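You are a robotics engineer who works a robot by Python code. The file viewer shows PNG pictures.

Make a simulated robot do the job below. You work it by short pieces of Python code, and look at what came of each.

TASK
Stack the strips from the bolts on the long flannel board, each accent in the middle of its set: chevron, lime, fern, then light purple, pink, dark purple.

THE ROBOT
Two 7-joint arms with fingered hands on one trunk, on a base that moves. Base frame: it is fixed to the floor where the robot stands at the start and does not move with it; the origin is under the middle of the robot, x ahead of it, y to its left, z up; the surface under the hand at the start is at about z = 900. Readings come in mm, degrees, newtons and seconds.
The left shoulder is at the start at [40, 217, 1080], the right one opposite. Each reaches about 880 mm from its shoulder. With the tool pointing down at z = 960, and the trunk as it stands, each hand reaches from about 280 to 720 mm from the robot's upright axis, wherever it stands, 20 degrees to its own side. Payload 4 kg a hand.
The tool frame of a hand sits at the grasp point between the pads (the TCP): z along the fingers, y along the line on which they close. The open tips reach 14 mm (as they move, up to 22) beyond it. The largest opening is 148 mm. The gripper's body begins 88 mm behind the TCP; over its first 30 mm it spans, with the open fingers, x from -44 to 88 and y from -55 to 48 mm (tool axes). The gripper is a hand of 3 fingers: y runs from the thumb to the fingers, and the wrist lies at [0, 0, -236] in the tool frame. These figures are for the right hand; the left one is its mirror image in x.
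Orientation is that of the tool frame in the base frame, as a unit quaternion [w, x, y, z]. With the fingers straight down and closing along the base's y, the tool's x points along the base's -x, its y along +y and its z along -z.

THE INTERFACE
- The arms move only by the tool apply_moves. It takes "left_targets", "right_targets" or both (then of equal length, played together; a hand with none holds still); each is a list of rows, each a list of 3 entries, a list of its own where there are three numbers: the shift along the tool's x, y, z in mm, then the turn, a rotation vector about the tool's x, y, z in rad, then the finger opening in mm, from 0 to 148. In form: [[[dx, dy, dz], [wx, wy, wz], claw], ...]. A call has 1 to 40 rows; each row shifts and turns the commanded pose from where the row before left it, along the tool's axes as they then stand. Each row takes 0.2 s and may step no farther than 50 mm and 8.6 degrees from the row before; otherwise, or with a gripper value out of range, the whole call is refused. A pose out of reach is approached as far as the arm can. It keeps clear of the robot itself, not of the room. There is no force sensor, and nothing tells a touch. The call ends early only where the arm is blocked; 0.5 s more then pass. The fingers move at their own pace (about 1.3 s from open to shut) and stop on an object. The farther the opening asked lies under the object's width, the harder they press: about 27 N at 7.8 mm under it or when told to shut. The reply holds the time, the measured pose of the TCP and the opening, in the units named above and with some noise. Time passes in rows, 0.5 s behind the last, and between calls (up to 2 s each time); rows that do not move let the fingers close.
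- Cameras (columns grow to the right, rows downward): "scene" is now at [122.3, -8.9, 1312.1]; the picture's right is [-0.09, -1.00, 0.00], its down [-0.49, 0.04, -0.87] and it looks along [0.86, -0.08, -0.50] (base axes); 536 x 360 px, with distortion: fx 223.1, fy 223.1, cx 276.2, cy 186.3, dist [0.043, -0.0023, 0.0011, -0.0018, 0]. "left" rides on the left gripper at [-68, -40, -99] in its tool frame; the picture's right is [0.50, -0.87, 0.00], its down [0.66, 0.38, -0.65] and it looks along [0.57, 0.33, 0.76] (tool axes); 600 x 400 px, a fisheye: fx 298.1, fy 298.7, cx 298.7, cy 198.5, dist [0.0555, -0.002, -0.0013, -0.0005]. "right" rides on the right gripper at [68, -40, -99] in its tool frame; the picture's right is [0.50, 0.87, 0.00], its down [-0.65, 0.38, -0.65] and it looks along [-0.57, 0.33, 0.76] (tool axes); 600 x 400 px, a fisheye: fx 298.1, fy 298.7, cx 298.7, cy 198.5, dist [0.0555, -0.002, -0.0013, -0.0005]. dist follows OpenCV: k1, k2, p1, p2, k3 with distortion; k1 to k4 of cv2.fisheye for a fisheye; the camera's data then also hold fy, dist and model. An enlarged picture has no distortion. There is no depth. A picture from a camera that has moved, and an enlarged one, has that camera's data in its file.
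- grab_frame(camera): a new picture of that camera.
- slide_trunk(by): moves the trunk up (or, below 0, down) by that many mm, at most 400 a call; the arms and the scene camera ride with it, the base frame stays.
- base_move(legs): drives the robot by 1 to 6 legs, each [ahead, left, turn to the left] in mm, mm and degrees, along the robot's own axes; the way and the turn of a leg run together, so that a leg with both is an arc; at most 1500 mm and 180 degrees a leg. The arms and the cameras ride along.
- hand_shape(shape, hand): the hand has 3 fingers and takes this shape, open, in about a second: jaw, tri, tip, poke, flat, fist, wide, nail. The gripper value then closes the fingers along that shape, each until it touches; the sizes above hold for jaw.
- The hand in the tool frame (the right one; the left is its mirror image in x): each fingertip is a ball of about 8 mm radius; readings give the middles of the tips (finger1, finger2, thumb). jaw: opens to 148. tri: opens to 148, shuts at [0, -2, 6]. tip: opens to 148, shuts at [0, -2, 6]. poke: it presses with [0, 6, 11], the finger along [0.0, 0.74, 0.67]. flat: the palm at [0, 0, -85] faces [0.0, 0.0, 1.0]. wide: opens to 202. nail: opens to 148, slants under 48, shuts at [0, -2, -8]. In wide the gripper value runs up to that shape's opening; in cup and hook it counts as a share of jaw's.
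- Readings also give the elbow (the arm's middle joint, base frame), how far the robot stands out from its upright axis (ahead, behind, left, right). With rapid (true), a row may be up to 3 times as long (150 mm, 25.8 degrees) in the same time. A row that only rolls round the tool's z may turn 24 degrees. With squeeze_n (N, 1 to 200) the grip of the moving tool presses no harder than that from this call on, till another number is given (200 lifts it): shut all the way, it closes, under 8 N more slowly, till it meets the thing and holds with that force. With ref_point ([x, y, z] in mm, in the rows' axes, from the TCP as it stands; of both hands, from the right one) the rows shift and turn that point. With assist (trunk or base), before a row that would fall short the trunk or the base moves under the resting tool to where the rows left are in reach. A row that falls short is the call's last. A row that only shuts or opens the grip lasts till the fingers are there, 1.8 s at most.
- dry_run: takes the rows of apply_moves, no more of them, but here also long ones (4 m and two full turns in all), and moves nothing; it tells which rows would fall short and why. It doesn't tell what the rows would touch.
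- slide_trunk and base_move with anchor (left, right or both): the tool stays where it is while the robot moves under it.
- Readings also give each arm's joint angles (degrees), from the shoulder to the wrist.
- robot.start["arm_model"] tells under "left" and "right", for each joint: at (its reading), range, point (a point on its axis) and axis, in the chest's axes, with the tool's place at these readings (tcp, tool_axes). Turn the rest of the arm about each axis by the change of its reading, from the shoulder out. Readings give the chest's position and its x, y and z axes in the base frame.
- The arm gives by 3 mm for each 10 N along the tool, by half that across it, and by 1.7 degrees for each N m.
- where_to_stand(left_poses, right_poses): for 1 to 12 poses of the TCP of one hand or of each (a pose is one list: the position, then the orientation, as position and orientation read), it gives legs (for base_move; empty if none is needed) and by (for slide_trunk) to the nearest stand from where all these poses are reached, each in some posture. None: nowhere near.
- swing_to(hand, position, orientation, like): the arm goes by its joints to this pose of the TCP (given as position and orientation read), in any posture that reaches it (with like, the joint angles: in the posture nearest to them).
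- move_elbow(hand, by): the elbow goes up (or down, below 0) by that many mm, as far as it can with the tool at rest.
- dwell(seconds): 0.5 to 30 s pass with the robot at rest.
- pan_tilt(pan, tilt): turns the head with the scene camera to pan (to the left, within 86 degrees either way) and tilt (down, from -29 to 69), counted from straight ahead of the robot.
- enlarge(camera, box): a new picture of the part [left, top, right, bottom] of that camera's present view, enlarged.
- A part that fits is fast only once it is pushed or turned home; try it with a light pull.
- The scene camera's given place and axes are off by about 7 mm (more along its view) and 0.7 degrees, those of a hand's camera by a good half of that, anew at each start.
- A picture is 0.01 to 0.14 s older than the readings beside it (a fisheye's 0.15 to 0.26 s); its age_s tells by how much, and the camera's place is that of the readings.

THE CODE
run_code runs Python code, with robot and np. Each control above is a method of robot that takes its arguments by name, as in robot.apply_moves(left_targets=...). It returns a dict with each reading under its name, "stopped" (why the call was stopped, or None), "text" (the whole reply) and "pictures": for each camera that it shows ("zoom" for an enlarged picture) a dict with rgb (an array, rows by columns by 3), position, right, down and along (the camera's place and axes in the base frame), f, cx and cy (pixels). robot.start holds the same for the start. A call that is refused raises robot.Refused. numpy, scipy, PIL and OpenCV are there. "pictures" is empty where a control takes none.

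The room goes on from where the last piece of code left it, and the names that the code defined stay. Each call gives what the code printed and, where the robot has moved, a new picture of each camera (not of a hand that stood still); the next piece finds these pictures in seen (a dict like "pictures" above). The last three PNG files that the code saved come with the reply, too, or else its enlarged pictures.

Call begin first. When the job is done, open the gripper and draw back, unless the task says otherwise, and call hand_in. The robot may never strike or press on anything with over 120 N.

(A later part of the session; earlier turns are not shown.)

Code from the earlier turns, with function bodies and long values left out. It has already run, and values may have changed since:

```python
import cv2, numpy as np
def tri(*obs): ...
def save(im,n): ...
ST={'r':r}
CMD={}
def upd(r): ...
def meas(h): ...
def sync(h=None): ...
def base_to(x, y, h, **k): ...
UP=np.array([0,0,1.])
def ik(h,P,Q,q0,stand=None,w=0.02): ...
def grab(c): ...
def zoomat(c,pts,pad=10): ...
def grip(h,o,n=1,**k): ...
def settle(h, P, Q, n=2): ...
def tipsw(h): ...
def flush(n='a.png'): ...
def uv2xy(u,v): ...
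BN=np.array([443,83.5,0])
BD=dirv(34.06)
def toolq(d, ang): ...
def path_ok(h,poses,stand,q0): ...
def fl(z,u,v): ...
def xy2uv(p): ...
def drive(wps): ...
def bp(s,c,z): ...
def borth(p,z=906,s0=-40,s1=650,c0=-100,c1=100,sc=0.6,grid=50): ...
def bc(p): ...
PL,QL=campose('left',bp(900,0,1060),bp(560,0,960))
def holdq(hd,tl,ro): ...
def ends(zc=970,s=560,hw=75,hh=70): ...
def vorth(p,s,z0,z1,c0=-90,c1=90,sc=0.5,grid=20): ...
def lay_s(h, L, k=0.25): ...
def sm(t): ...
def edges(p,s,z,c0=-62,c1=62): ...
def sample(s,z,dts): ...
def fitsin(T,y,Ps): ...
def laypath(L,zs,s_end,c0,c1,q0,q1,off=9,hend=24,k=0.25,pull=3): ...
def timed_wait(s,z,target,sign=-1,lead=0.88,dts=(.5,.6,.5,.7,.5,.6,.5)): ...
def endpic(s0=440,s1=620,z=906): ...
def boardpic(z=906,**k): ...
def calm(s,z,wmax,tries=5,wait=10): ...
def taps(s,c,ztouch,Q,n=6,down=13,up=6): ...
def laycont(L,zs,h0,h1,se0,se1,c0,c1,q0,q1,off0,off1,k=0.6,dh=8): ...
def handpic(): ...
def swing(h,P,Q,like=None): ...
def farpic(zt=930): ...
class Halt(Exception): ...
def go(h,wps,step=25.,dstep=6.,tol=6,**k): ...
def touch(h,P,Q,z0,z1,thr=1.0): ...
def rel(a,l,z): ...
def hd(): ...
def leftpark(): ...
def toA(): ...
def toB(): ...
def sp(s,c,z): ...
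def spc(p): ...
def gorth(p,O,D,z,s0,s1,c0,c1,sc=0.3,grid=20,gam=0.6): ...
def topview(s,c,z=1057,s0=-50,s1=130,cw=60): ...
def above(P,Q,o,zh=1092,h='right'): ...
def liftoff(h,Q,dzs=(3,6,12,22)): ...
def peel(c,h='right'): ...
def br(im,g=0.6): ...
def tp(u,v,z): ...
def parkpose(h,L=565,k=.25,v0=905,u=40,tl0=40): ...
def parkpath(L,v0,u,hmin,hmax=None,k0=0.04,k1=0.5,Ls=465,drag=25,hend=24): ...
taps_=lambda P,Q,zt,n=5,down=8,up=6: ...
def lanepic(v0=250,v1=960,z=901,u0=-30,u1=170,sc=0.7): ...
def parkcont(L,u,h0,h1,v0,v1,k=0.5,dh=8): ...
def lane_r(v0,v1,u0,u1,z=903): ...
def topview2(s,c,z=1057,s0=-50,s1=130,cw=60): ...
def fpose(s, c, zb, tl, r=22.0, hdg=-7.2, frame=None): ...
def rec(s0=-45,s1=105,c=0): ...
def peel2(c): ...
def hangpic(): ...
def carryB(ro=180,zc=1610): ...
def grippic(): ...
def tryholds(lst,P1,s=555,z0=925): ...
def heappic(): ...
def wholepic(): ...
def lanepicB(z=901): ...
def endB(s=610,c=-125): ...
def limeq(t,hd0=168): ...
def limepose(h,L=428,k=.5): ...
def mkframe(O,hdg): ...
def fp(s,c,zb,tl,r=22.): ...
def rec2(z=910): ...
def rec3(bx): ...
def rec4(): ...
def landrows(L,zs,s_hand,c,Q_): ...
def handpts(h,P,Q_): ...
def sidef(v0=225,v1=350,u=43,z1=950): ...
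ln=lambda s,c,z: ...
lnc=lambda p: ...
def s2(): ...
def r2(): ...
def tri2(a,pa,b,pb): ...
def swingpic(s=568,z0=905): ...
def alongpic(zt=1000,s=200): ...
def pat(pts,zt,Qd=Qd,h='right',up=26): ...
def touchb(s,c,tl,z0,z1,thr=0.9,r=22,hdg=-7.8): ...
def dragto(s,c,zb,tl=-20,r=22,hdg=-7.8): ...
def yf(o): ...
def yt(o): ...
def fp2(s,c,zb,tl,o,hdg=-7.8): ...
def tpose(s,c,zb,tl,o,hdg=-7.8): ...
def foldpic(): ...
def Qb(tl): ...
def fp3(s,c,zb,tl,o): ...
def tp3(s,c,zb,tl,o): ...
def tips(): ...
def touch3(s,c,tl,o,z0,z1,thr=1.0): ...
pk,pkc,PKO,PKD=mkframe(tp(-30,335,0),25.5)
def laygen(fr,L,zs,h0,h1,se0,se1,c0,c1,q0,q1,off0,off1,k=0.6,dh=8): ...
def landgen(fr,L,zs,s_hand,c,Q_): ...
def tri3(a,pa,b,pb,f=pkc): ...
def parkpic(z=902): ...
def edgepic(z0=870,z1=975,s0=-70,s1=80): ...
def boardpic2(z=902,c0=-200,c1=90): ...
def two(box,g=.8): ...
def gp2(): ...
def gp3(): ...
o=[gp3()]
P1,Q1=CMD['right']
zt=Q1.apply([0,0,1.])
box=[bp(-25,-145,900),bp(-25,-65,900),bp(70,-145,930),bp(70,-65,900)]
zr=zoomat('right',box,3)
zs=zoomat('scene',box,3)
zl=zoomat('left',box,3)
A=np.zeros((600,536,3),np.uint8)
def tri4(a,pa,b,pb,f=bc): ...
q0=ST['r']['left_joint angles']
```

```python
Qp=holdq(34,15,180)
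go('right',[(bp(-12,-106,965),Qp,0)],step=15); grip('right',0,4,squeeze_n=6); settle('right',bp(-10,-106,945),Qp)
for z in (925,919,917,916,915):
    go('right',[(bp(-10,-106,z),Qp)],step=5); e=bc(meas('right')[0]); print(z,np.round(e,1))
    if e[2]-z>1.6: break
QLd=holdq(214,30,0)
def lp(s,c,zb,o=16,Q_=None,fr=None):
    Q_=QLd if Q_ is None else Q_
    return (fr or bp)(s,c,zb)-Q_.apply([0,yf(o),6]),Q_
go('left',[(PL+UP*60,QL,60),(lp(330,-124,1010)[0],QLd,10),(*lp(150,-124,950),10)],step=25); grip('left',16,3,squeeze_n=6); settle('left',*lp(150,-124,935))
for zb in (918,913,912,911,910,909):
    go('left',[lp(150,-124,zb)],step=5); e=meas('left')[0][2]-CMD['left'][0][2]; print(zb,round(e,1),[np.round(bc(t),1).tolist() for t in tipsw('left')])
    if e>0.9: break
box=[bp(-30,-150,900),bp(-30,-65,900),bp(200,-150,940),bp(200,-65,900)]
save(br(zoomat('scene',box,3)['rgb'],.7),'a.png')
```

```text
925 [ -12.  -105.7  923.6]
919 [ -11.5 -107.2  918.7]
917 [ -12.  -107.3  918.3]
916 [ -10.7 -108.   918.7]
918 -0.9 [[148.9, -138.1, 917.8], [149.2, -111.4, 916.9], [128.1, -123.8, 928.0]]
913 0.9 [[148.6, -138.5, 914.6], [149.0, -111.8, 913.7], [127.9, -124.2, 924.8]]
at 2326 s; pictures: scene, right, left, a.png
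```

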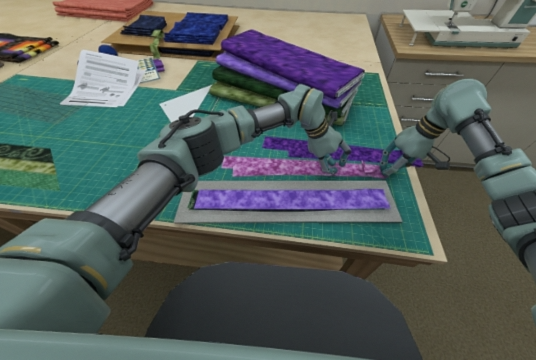

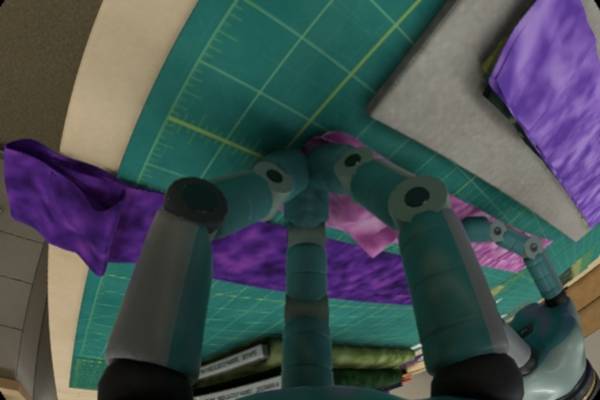

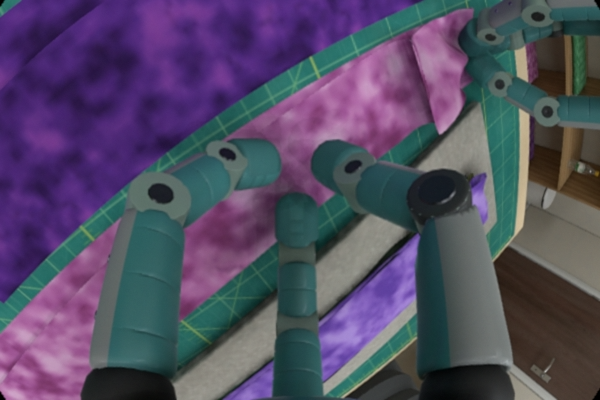

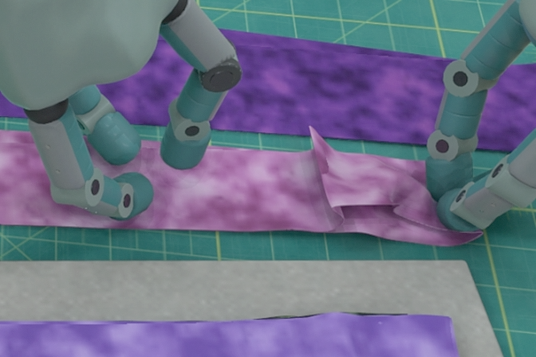

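```python
FR=[bp,bc]; HDG=34
print(tips())
Qp=holdq(34,-2,180)
go('right',[(bp(-10,-107,924),holdq(34,15,180)),(bp(-9,-107,922),Qp)],step=4,dstep=4)
for z in (918,917,916,915):
    go('right',[(bp(-9,-107,z),Qp)],step=5); e=bc(meas('right')[0]); print(z,np.round(e,1),tips())
    if e[2]-z>1.9: break
for zb in (912,911,910,909,908):
    go('left',[lp(150,-124,zb)],step=5); e=meas('left')[0][2]-CMD['left'][0][2]; print(zb,round(e,1),[np.round(bc(t),1).tolist() for t in tipsw('left')])
    if e>1.6: break
o=[br(zoomat('scene',box,3)['rgb'],.7)]
go('left',[lp(175,-126,zb)],step=3); o.append(br(zoomat('scene',box,3)['rgb'],.7)); print([np.round(bc(t),1).tolist() for t in tipsw('left')])
save(np.hstack(o),'a.png')
```

```text
[[-6.5, -99.7, 912.9], [-7.2, -112.9, 912.1], [-15.9, -106.9, 911.5]]
918 [ -10.2 -107.6  918.9] [[-6.0, -100.1, 912.6], [-6.3, -111.7, 912.3], [-16.0, -107.5, 912.6]]
917 [ -10.1 -107.6  918.7] [[-5.8, -100.0, 912.4], [-7.4, -110.8, 911.1], [-15.8, -107.4, 912.4]]
916 [ -10.  -107.7  918.5] [[-5.7, -100.1, 912.2], [-7.3, -110.8, 910.9], [-17.2, -107.9, 913.4]]
912 -0.3 [[149.1, -137.9, 912.4], [149.4, -111.2, 911.5], [128.3, -123.6, 922.6]]
911 0.5 [[149.2, -137.9, 912.2], [149.5, -111.2, 911.3], [128.4, -123.6, 922.4]]
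910 0.7 [[148.9, -138.2, 911.4], [149.2, -111.5, 910.5], [128.1, -123.9, 921.6]]
909 2.2 [[148.2, -138.9, 911.7], [149.0, -113.2, 911.8], [128.5, -125.5, 922.1]]
[[172.4, -139.9, 912.0], [172.6, -112.4, 911.0], [151.4, -125.7, 922.0]]
at 2335 s; pictures: scene, right, left, a.png
```

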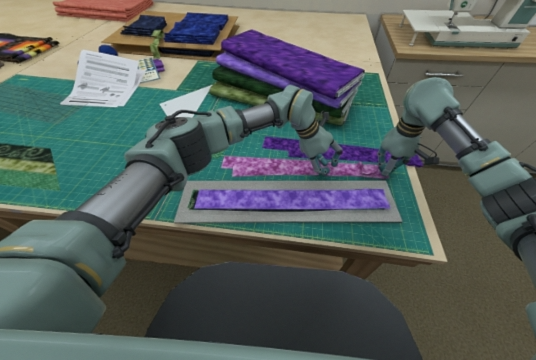

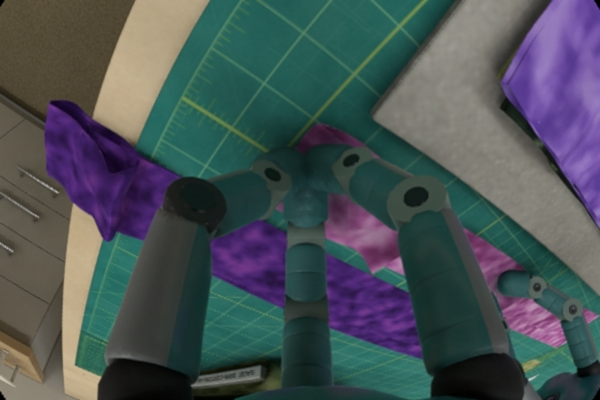

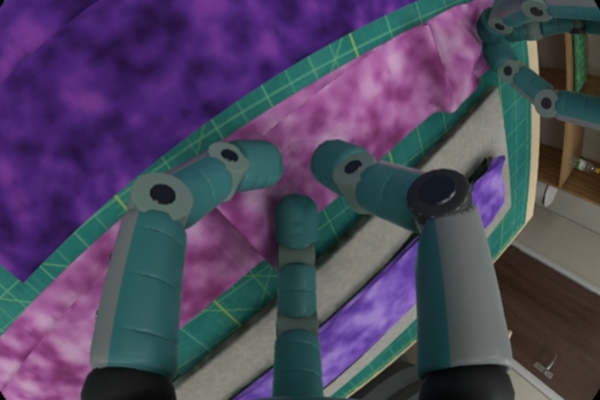

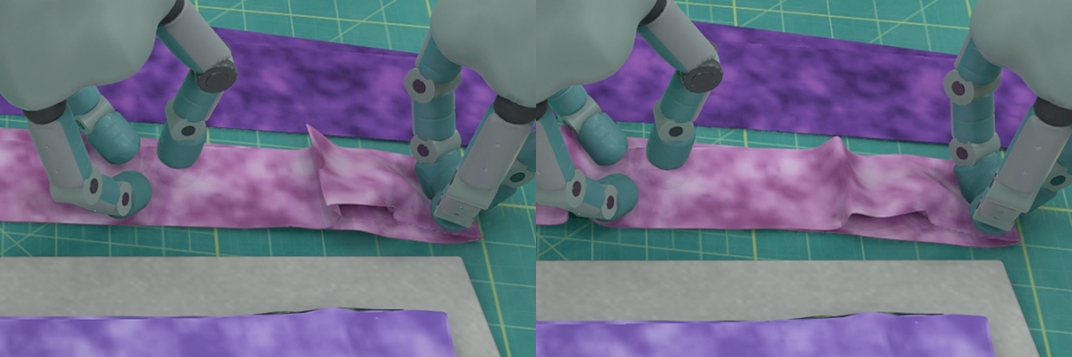

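```python
go('left',[lp(175,-126,916),lp(175,-126,950),lp(300,-124,960),lp(440,-120,940)],step=15); settle('left',*lp(440,-120,930))
for zb in (916,912,911,910,909,908):
    go('left',[lp(440,-120,zb)],step=5); e=meas('left')[0][2]-CMD['left'][0][2]; print(zb,round(e,1),[np.round(bc(t),1).tolist() for t in tipsw('left')])
    if e>1.2 and zb<911: break
o=[boardpic2(903,-200,-60)]
go('left',[lp(470,-123,zb)],step=3); o.append(boardpic2(903,-200,-60))
go('left',[lp(490,-125,zb)],step=3); o.append(boardpic2(903,-200,-60)); print([np.round(bc(t),1).tolist() for t in tipsw('left')])
save(np.vstack(o),'a.png'); save(br(zoomat('scene',box,3)['rgb'],.7),'b.png')
```

```text
916 -0.7 [[439.4, -134.9, 914.8], [439.7, -107.3, 914.4], [418.3, -120.8, 926.2]]
912 0.1 [[440.7, -136.0, 911.8], [440.3, -107.3, 911.6], [420.0, -121.1, 923.0]]
911 -0.6 [[439.6, -134.4, 911.5], [439.3, -106.4, 911.7], [419.0, -120.7, 921.3]]
910 0.5 [[438.8, -135.4, 911.5], [438.7, -106.6, 911.0], [419.2, -120.6, 921.4]]
909 1.6 [[439.0, -135.4, 911.5], [438.7, -106.6, 911.1], [419.3, -120.7, 921.5]]
[[485.9, -141.6, 912.2], [486.1, -113.8, 911.8], [465.7, -126.8, 922.5]]
at 2350 s; pictures: scene, left, a.png, b.png
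```

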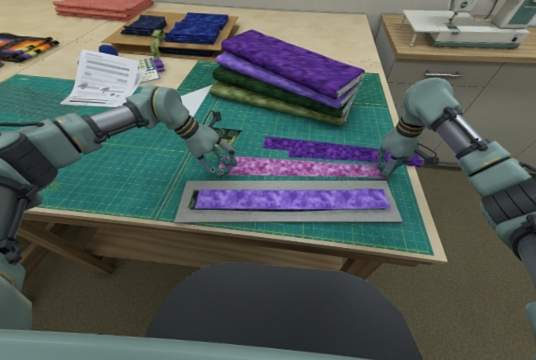

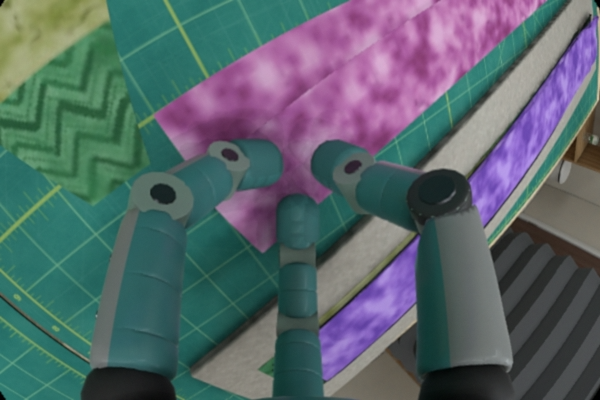

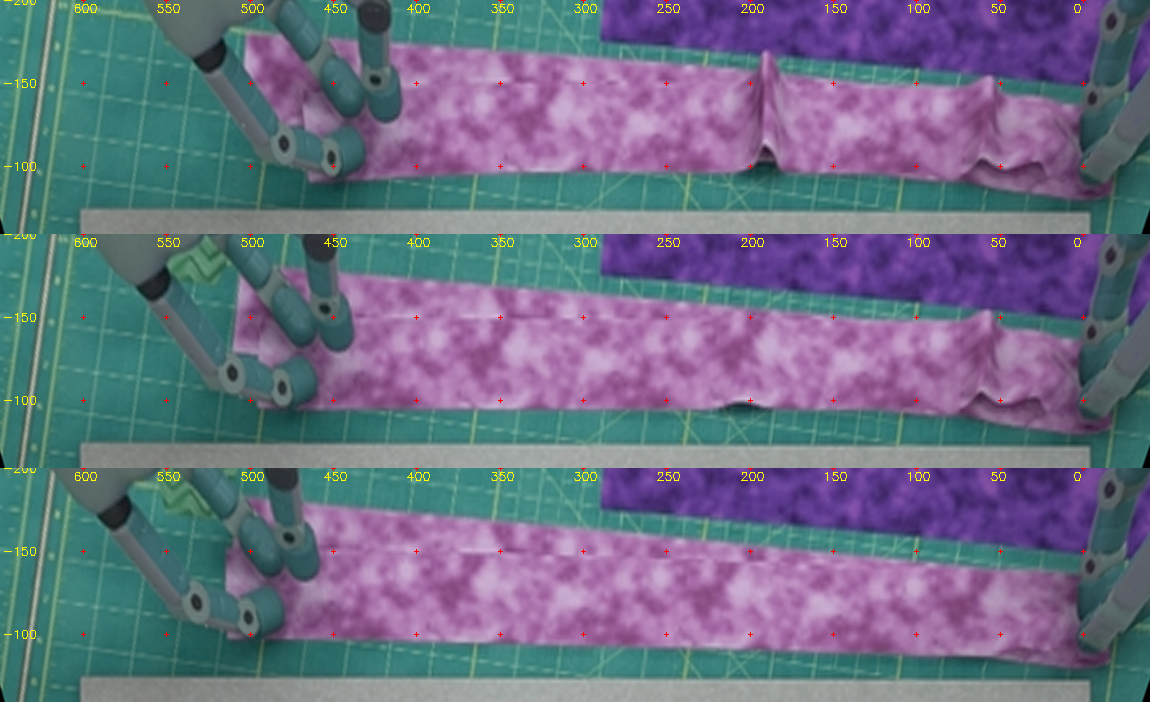

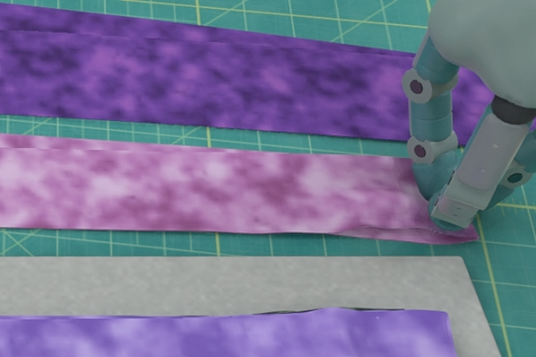

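```python
go('left',[lp(494,-126,zb)],step=2)
go('left',[lp(494,-126,915),lp(494,-126,935),lp(520,-100,1030)],step=12)
go('right',[(bp(-9,-107,922),Qp),(bp(-9,-107,950),Qp)],step=8)
a0=boardpic2(903,-200,-60)
grip('right',16,3)
go('right',[fp3(50,-112,940,-12,16)],step=12); settle('right',*fp3(50,-112,925,-12,16))
zb=touch3(50,-112,-12,16,914,907,thr=1.3); print(tips())
go('right',[fp3(-10,-107,zb,-12,16),fp3(-68,-101,zb,-12,16)],step=5); print(tips())
a=zoomat('scene',[bp(-170,-200,903),bp(-170,-40,903),bp(480,-200,903),bp(480,-40,903)],2); a1=gorth(a,BN,BD,903,-190,500,-200,-40,sc=0.6,grid=50,gam=.8)
save(np.vstack([a0,a1]),'a.png')
```

```text
914.0 0.2; 913.0 0.6; 912.0 1.6; 
[[49.9, -98.4, 914.3], [49.9, -126.1, 914.2], [27.3, -112.7, 918.2]]
[[-67.8, -89.1, 911.8], [-67.5, -116.8, 911.6], [-90.7, -102.3, 916.2]]
at 2369 s; pictures: scene, right, left, a.png
```

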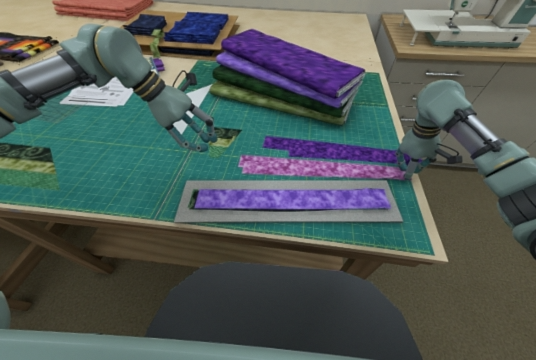

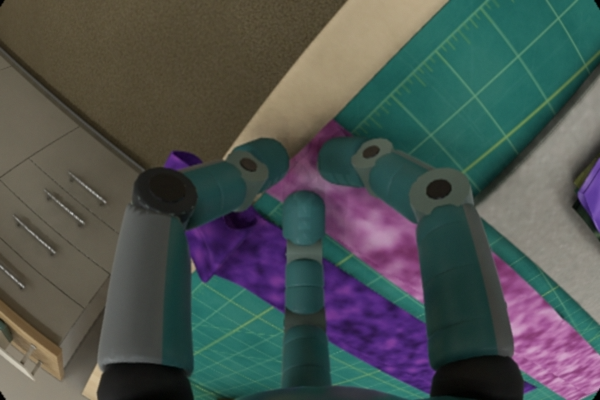

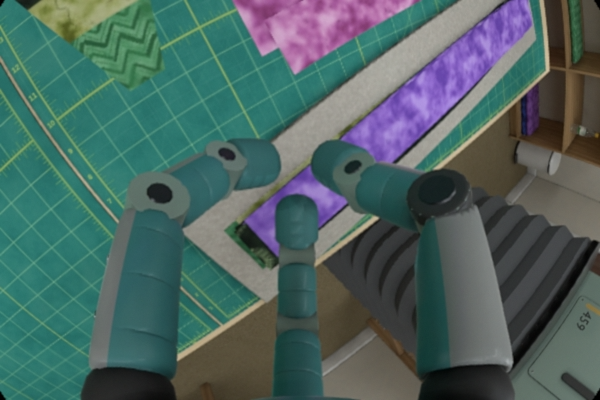

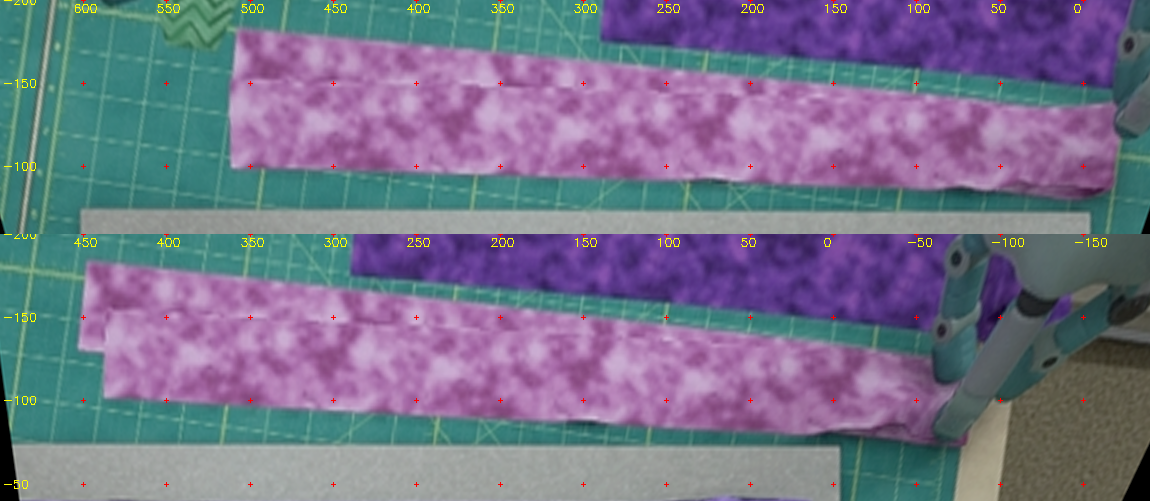

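```python
go('right',[fp3(-68,-101,918,-12,16),fp3(-68,-101,935,-12,16),fp3(-15,-106,930,-12,16)],step=10); settle('right',*fp3(-15,-106,922,-12,16))
zb=touch3(-15,-106,-12,16,911,906,thr=2.0); print(tips())
go('right',[fp3(-67,-100,zb,-12,16)],step=4); print(tips())
go('right',[fp3(-67,-100,916,-12,16),fp3(-67,-100,940,-12,16),(bp(-80,-100,985),holdq(34,25,180),100)],step=10)
def edgetop():
    a=zoomat('scene',[bp(-170,-200,903),bp(-170,-40,903),bp(480,-200,903),bp(480,-40,903)],2); return gorth(a,BN,BD,903,-190,500,-200,-40,sc=0.6,grid=50,gam=.8)
save(edgetop(),'a.png')
zr=zoomat('right',[bp(-170,-150,900),bp(-170,-55,900),bp(-30,-150,900),bp(-30,-55,900)],3); save(br(zr['rgb'],.7),'b.png'); save(gorth(zr,BN,BD,902,-180,-20,-160,-40),'c.png')
```

```text
911.0 0.1; 910.0 0.8; 909.0 3.2; 
[[-15.9, -94.6, 913.6], [-14.7, -122.3, 912.3], [-38.0, -107.9, 916.7]]
[[-62.8, -88.8, 912.4], [-62.5, -115.1, 912.2], [-86.2, -101.9, 916.8]]
at 2380 s; pictures: scene, right, a.png, b.png, c.png
```

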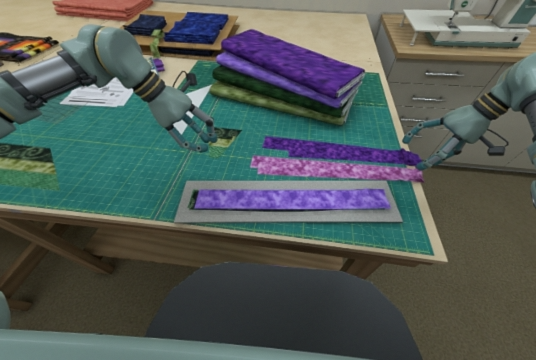

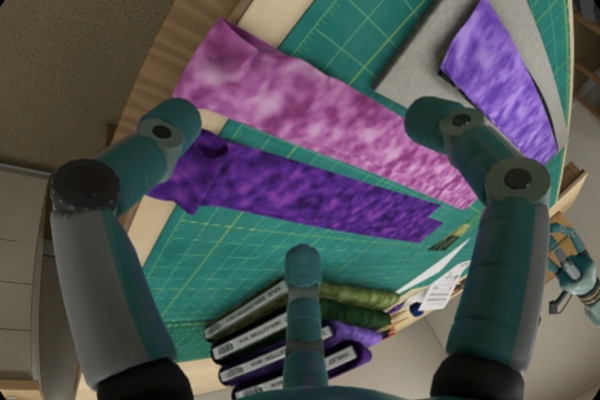

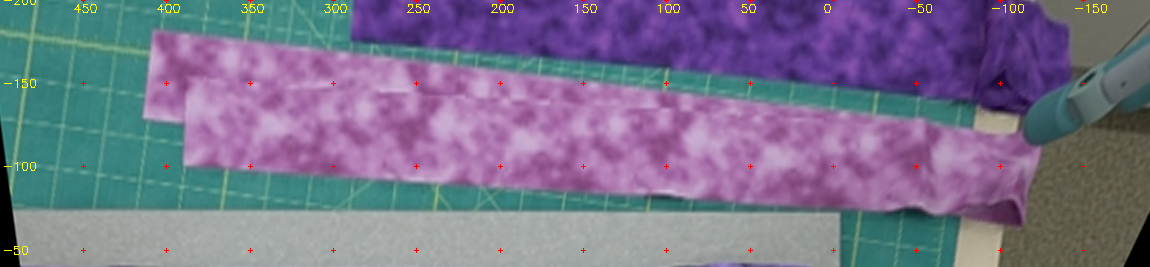

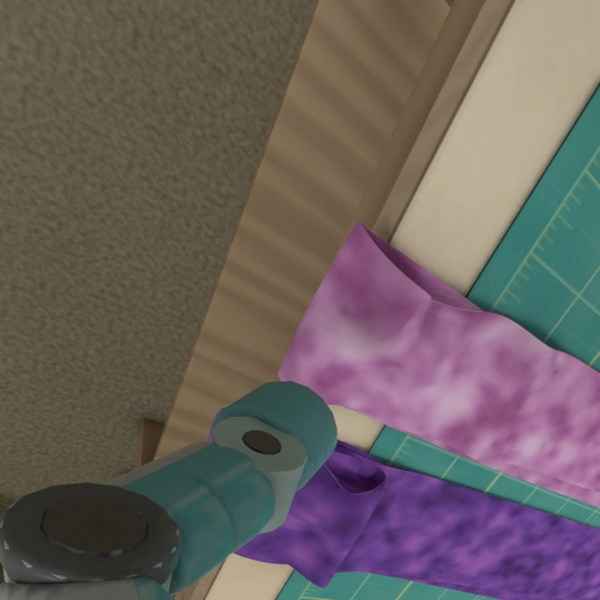

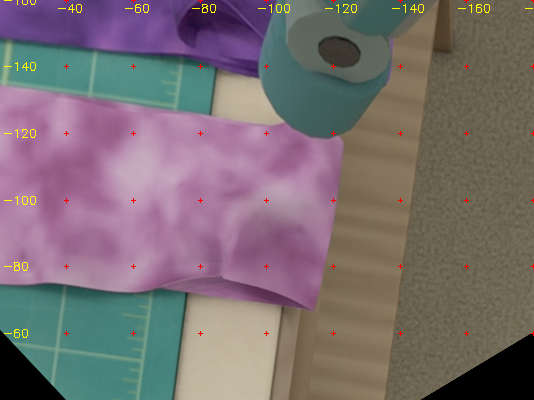

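```python
go('right',[(*fp3(-30,-103,950,-12,16),12)],step=12); grip('right',16,3); settle('right',*fp3(-30,-103,922,-12,16))
zb=touch3(-30,-103,-12,16,911,906,thr=1.5); print(tips())
go('right',[fp3(-58,-99,zb,-12,16)],step=4); print(tips())
go('right',[fp3(-58,-99,916,-12,16),fp3(-58,-99,945,-12,16),(bp(-150,-95,975),holdq(28,45,180),100)],step=10)
save(edgetop(),'a.png')
zr=zoomat('right',[bp(-160,-130,900),bp(-160,-55,900),bp(-30,-130,900),bp(-30,-55,900)],3); save(br(zr['rgb'],.7),'b.png'); save(gorth(zr,BN,BD,902,-180,-20,-160,-40),'c.png'); print(ST['r']['right_joint angles'])
```

```text
911.0 2.2; 
[[-29.3, -88.6, 913.5], [-29.6, -114.6, 913.6], [-53.3, -102.1, 918.1]]
[[-57.5, -83.6, 911.9], [-57.9, -111.2, 912.0], [-81.4, -98.3, 916.5]]
Traceback (most recent call last):
  File "code262", line 5, in <module>
    go('right',[fp3(-58,-99,916,-12,16),fp3(-58,-99,945,-12,16),(bp(-150,-95,975),holdq(28,45,180),100)],step=10)
    ~~^^^^^^^^^^^^^^^^^^^^^^^^^^^^^^^^^^^^^^^^^^^^^^^^^^^^^^^^^^^^^^^^^^^^^^^^^^^^^^^^^^^^^^^^^^^^^^^^^^^^^^^^^^^
  File "code74", line 9, in go
    raise Halt(t_[:300])
Halt: right hand would fall short: row 13, 14 (row 13: the arm is stretched; short by 9.0 mm and 6.0 degrees; no clear posture reaches the last pose from here; it does with the base 71.0 mm ahead and -71.0 to the left; it does with the tool turned by [-19.0, -10.0, -21.0] degrees about the base axes; with
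at 2388 s; pictures: scene, right
```

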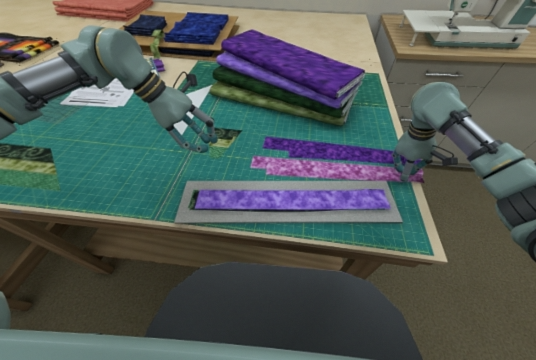

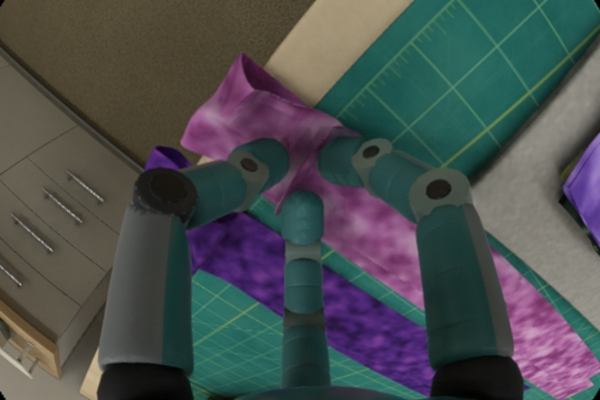

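```python
go('right',[fp3(-58,-99,916,-12,16),fp3(-58,-99,945,-12,16),(bp(-75,-100,990),holdq(34,20,180),120)],step=10)
save(edgetop(),'a.png')
zr=zoomat('right',[bp(-160,-130,900),bp(-160,-55,900),bp(-30,-130,900),bp(-30,-55,900)],3); save(br(zr['rgb'],.7),'b.png'); save(gorth(zr,BN,BD,902,-180,-20,-160,-40),'c.png'); print(ST['r']['right_joint angles'], ST['r']['chest position'])
qr=ST['r']['right_joint angles']; ql=ST['r']['left_joint angles']
for st in [(120,-330,-61.5),(40,-330,-61.5),(0,-340,-45),(-100,-330,-45),(-200,-300,-30)]:
  for cz in (1230,1080):
    S=(*uv2xy(st[0],st[1]),st[2],cz)
    r1=ik('right',pk(-25,80,903),holdq(27,75,180),qr,S); r2=ik('left',bp(380,-125,917),holdq(214,30,0),ql,S); r3=ik('right',pk(-25,0,903),holdq(25.5,75,180),qr,S)
    print(st,cz,np.round(r1[0]),round(r1[1]),round(r1[2]),'|',round(r2[1]),round(r2[2]),'|',round(r3[1]),round(r3[2]))
```

```text
[70.7, 40.6, -44.4, 55.2, 129.0, -134.2, -35.8] [475.4, 648.4, 1226.2]
(120, -330, -61.5) 1230 [  47.   27.  -21.   37.  147. -118.  -60.] 0 17 | 0 65 | 25 9
(120, -330, -61.5) 1080 [  51.   35.  -23.   63.  153. -112.  -38.] 0 11 | 0 63 | 3 9
(40, -330, -61.5) 1230 [  43.   22.  -21.   50.  139. -106.  -58.] 0 25 | 0 50 | 16 9
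(40, -330, -61.5) 1080 [  49.   29.  -23.   71.  142. -102.  -35.] 0 22 | 0 54 | 0 21
(0, -340, -45) 1230 [ 25.  33.  -4.  69. 136. -98. -52.] 0 28 | 22 9 | 0 23
(0, -340, -45) 1080 [ 31.  41.  -5.  87. 138. -96. -30.] 0 26 | 18 9 | 0 23
(-100, -330, -45) 1230 [ 26.  25.  -9.  75. 123. -88. -50.] 0 41 | 47 9 | 0 33
(-100, -330, -45) 1080 [ 35.  31. -10.  92. 124. -89. -25.] 0 40 | 44 9 | 0 36
(-200, -300, -30) 1230 [ 12.  30.  -5.  93. 113. -67. -46.] 0 51 | 96 9 | 0 48
(-200, -300, -30) 1080 [ 23.  25.   9. 109. 110. -93. -10.] 0 35 | 92 9 | 0 50
at 2390 s; pictures: scene, right, a.png, b.png, c.png
```

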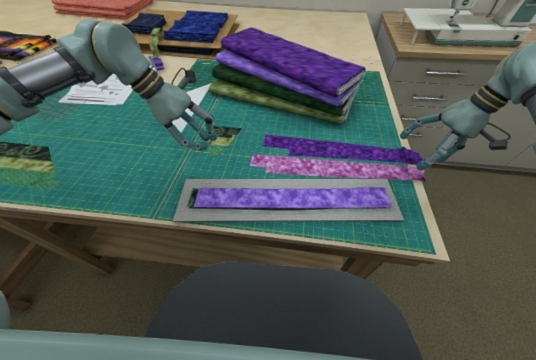

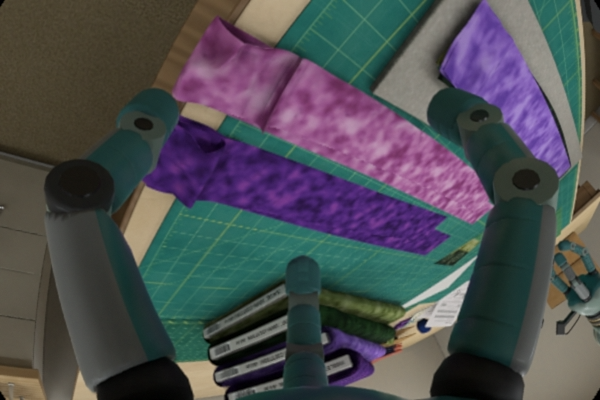

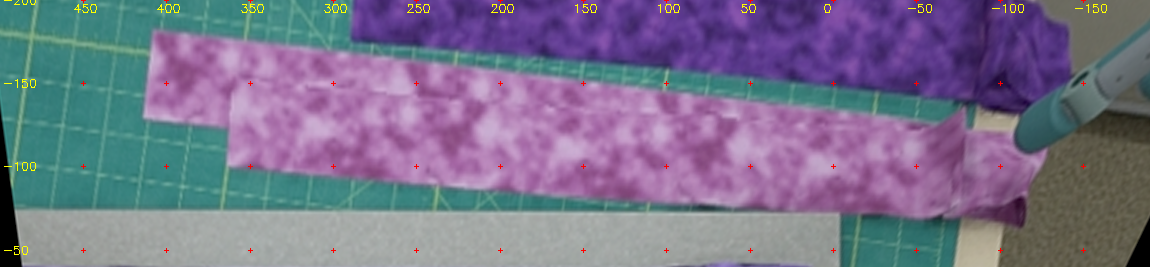

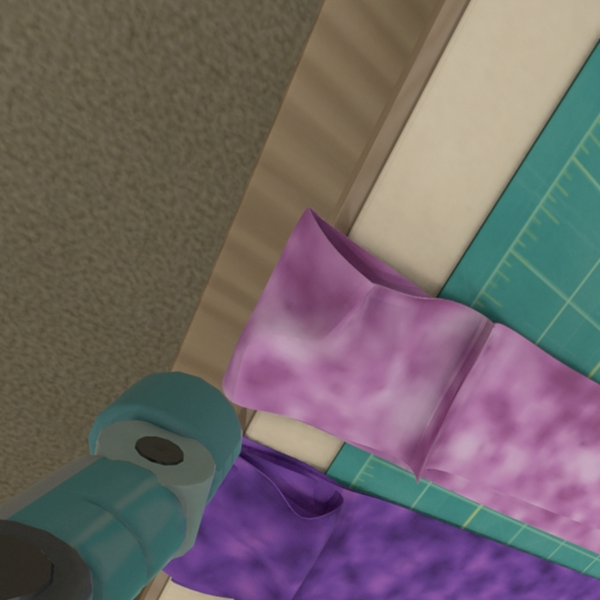

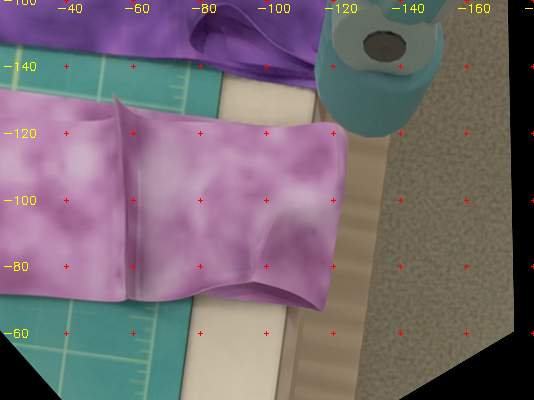

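```python
go('right',[(*fp3(-12,-103,950,-12,16),12)],step=12); grip('right',16,3); settle('right',*fp3(-12,-103,922,-12,16))
go('right',[fp3(-12,-103,912,-12,16),fp3(-12,-103,907.5,-12,16)],step=3); print(tips(), meas('right')[0]-CMD['right'][0])
go('right',[fp3(-38,-102,907.5,-12,16)],step=4); print(tips(), meas('right')[0]-CMD['right'][0])
go('right',[fp3(-37,-102,916,-12,16),fp3(-37,-102,945,-12,16),(bp(-75,-100,990),holdq(34,20,180),120)],step=8)
save(edgetop(),'a.png')
zr=zoomat('right',[bp(-160,-130,900),bp(-160,-55,900),bp(-30,-130,900),bp(-30,-55,900)],3); save(br(zr['rgb'],.7),'b.png'); save(gorth(zr,BN,BD,902,-180,-20,-160,-40),'c.png')
```

```text
[[-12.5, -88.4, 911.5], [-11.8, -115.7, 911.3], [-35.4, -102.4, 916.0]] [-0.   0.4  3.2]
!! off by [3.2 1.5 4.9]
[[-36.0, -88.3, 912.0], [-34.5, -115.3, 912.0], [-58.1, -102.3, 917.7]] [3.2 1.5 4.9]
at 2401 s; pictures: scene, a.png, b.png, c.png
```

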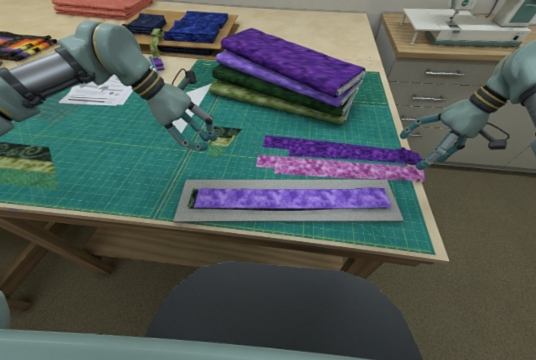

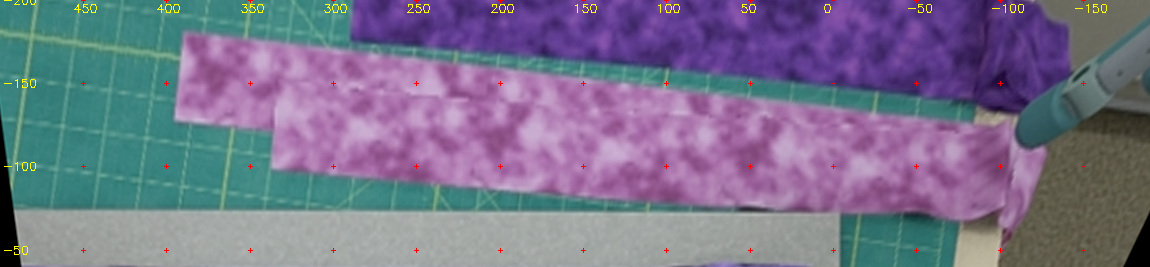

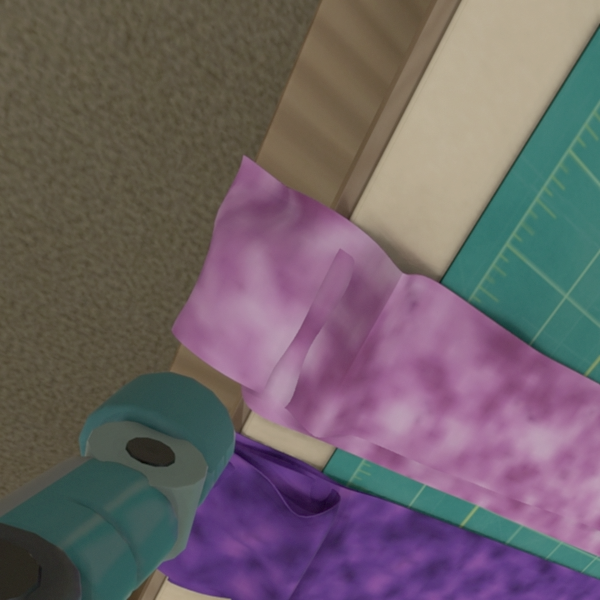

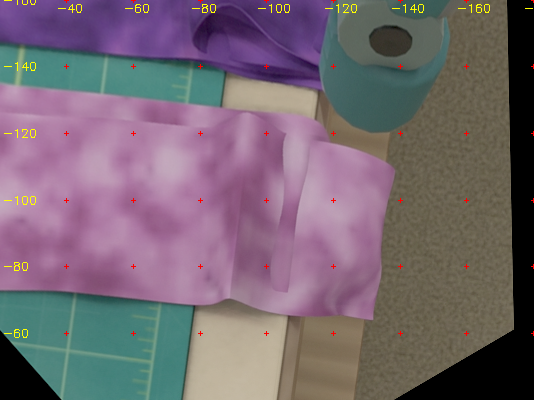

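```python
go('left',[lp(400,-120,1000),lp(318,-123,940)],step=15); settle('left',*lp(318,-123,928))
for zb in (916,912,911,910,909):
    go('left',[lp(318,-123,zb)],step=5); e=meas('left')[0][2]-CMD['left'][0][2]; print(zb,round(e,1),[np.round(bc(t),1).tolist() for t in tipsw('left')])
    if e>0.7 and zb<911: break
o=[];o2=[]
def rview(): return br(cv2.resize(zoomat('right',[bp(-160,-130,900),bp(-160,-55,900),bp(-30,-130,900),bp(-30,-55,900)],3)['rgb'],(400,400)),.7)
for s_ in (338,358):
    go('left',[lp(s_,-123-(s_-318)*.1,zb)],step=3); o.append(edgetop()); o2.append(rview())
save(np.vstack(o),'a.png'); save(np.hstack(o2),'b.png')
```

```text
916 1.6 [[320.8, -140.0, 917.2], [319.8, -112.5, 917.9], [299.4, -125.4, 928.6]]
912 1.7 [[320.2, -138.6, 913.4], [319.2, -111.1, 914.0], [298.8, -124.1, 924.6]]
911 2.6 [[320.2, -138.7, 913.3], [319.1, -111.2, 913.9], [298.7, -124.1, 924.5]]
910 1.2 [[319.9, -138.8, 910.9], [318.9, -111.3, 911.5], [298.5, -124.2, 922.1]]
at 2413 s; pictures: scene, right, left, a.png, b.png
```

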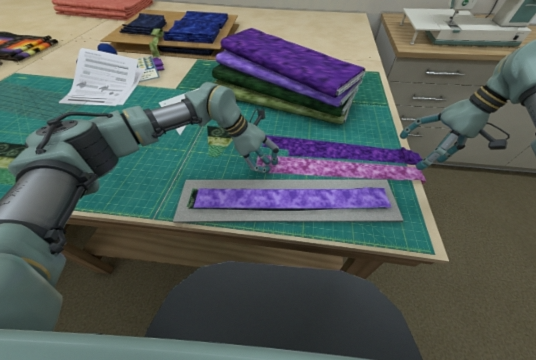

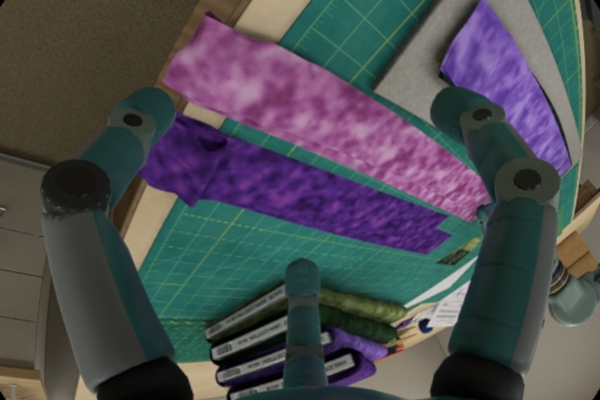

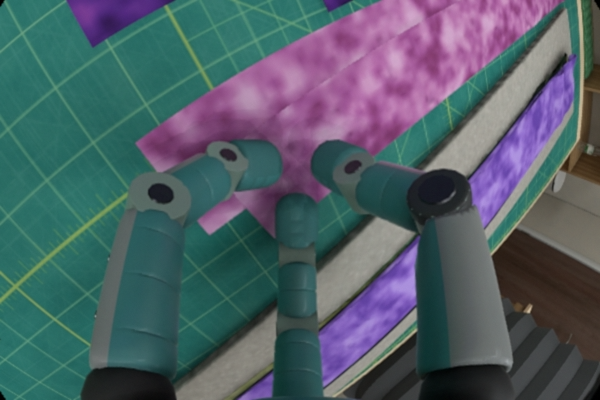

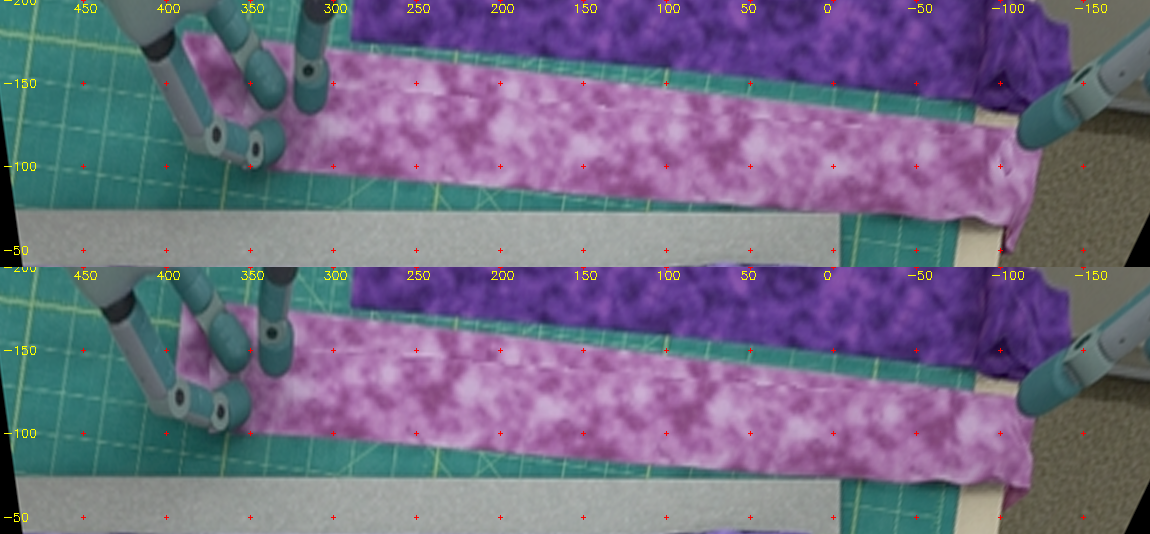

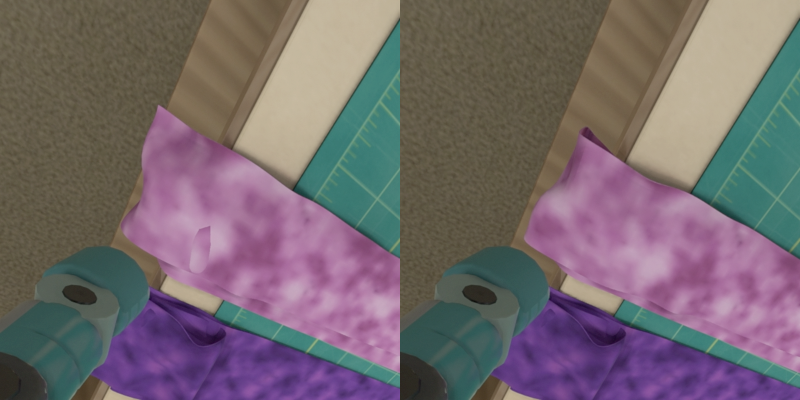

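```python
go('left',[lp(374,-130,zb)],step=3); o=[edgetop()]; o2=[rview()]
go('left',[lp(374,-130,916),lp(374,-130,940),lp(400,-60,1080)],step=12); o.append(edgetop()); o2.append(rview())
save(np.vstack(o),'a.png'); save(np.hstack(o2),'b.png')
go('right',[(bp(-90,-80,1060),holdq(34,30,180),30)],step=15)
r=base_to(*uv2xy(40,-335),-61.5,anchor='both'); print(r['stopped'],xy2uv(r['robot x, y, heading'])); sync('left'); sync('right')
r=upd(robot.slide_trunk(by=-110,anchor='both')); print(r['stopped']); sync('left'); sync('right')
upd(robot.pan_tilt(pan=5,tilt=42)); print(ST['r']['right_joint angles'],ST['r']['left_joint angles'],ST['r']['chest position'])
```

```text
None [  42.  -333.7]
None
[88.7, 23.6, -54.4, 69.4, 145.2, -128.1, 1.1] [110.4, 59.1, -88.6, 65.8, -103.9, 128.4, -115.0] [218.3, 512.0, 1118.5]
at 2431 s; pictures: scene, right, left, a.png, b.png
```

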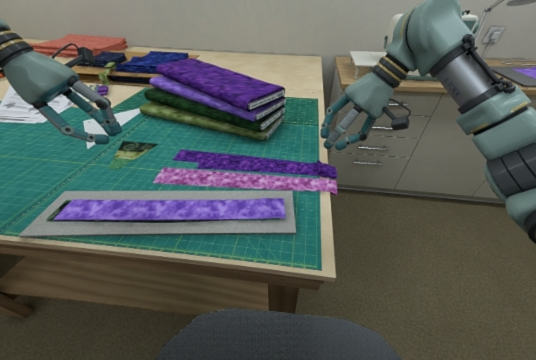

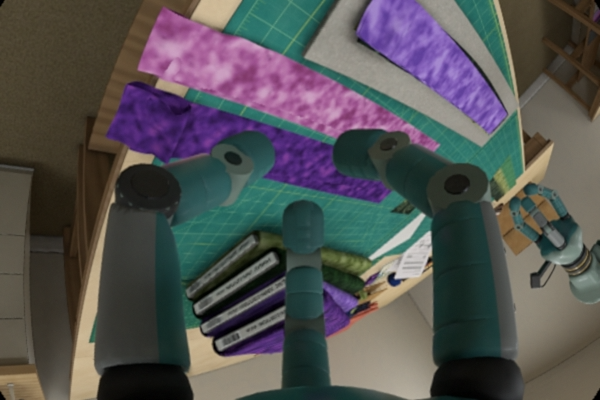

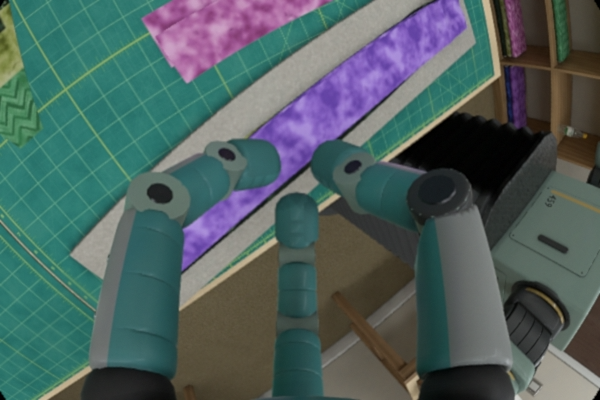

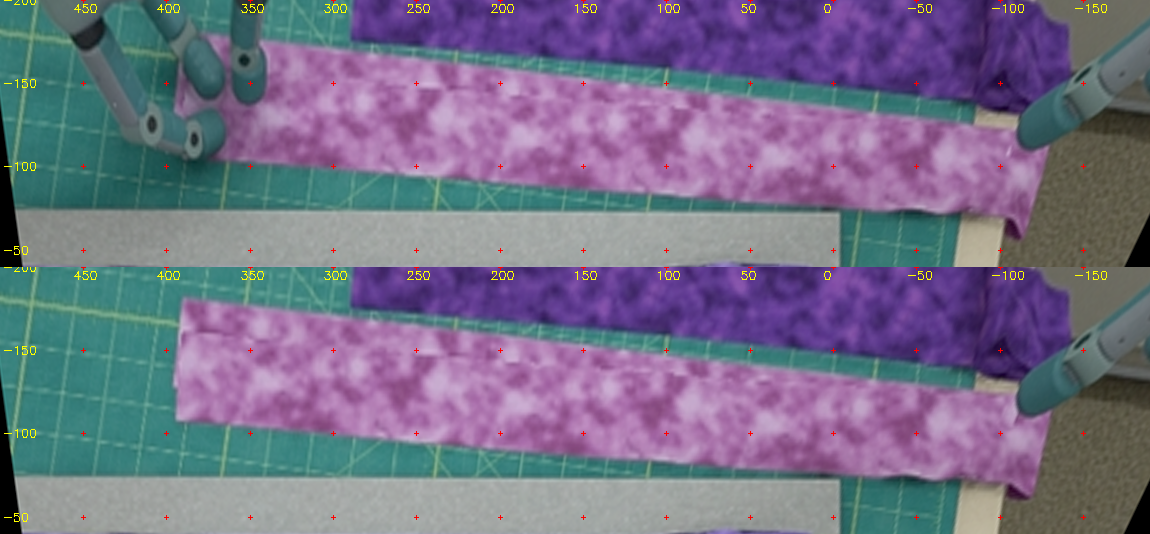

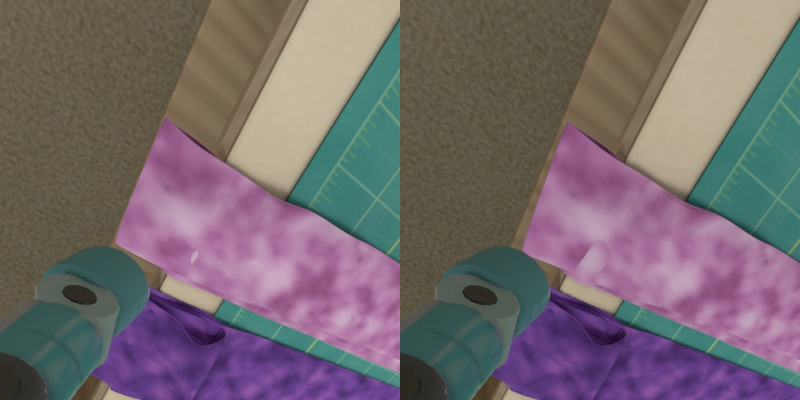

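```python
FR=[pk,pkc]; HDG=27
go('right',[(pk(-85,80,950),holdq(27,60,180),40)],step=15)
robot.dwell(seconds=.5)
box=[pk(-50,120,870),pk(40,120,900),pk(-50,40,900),pk(40,40,925)]
zs=zoomat('scene',box,3); zr=zoomat('right',box,3)
A=np.zeros((600,536,3),np.uint8); A[:357]=zs['rgb']; save(br(np.hstack([zr['rgb'],A]),.7),'a.png'); print(ST['r']['right_joint angles'])
```

```text
[56.4, 37.6, -29.4, 72.5, 143.0, -110.5, -27.3]
at 2435 s; pictures: scene, right, a.png
```

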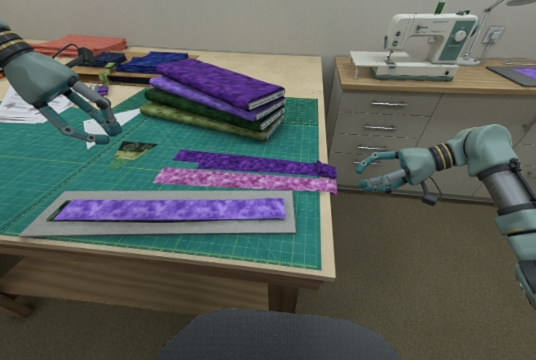

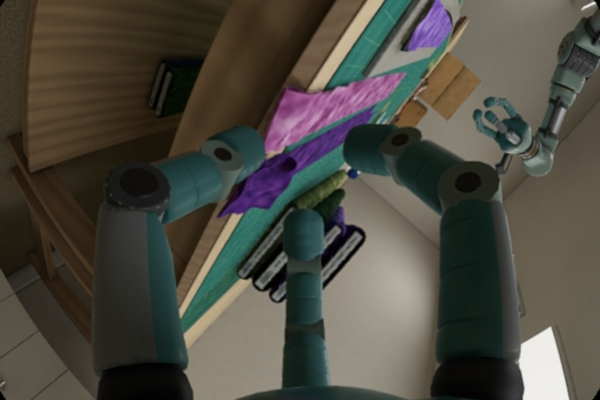

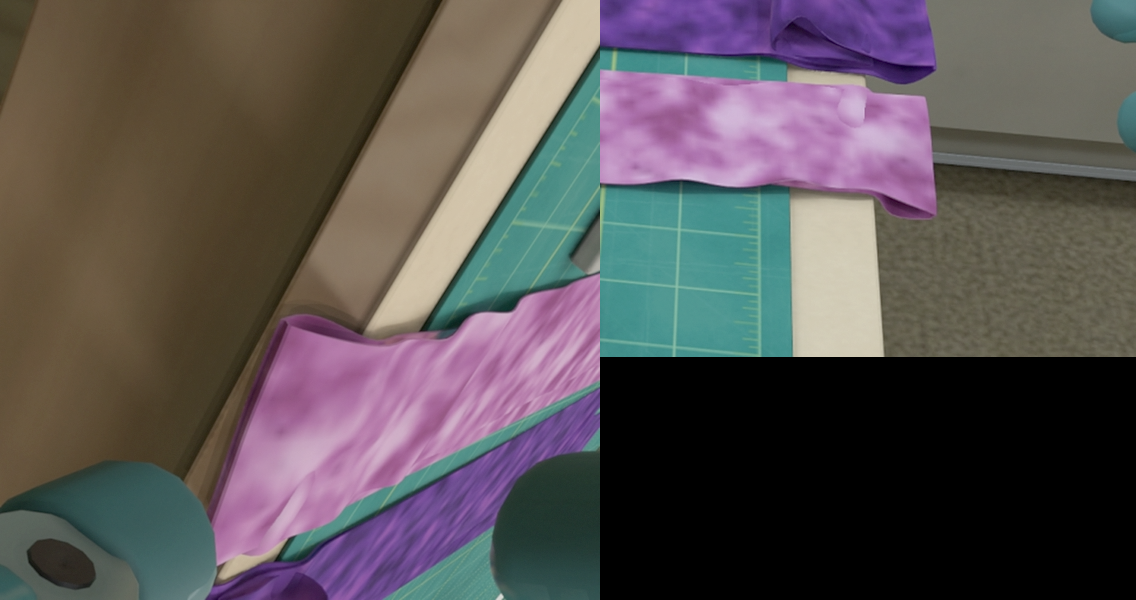

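```python
print(tri4(zs,(936,216),zr,(284,319),pkc), tri4(zs,(927,97),zr,(212,562),pkc), tri4(zs,(875,196),zr,(363,334),pkc))
```

```text
(array([-25.1,  90.3, 894.1]), [0.8, 0.8]) (array([-22.9,  43.1, 904.9]), [0.5, 0.5]) (array([ -4.2,  90.9, 900.7]), [0.7, 0.7])
at 2435 s; pictures: none, as the robot has not moved
```

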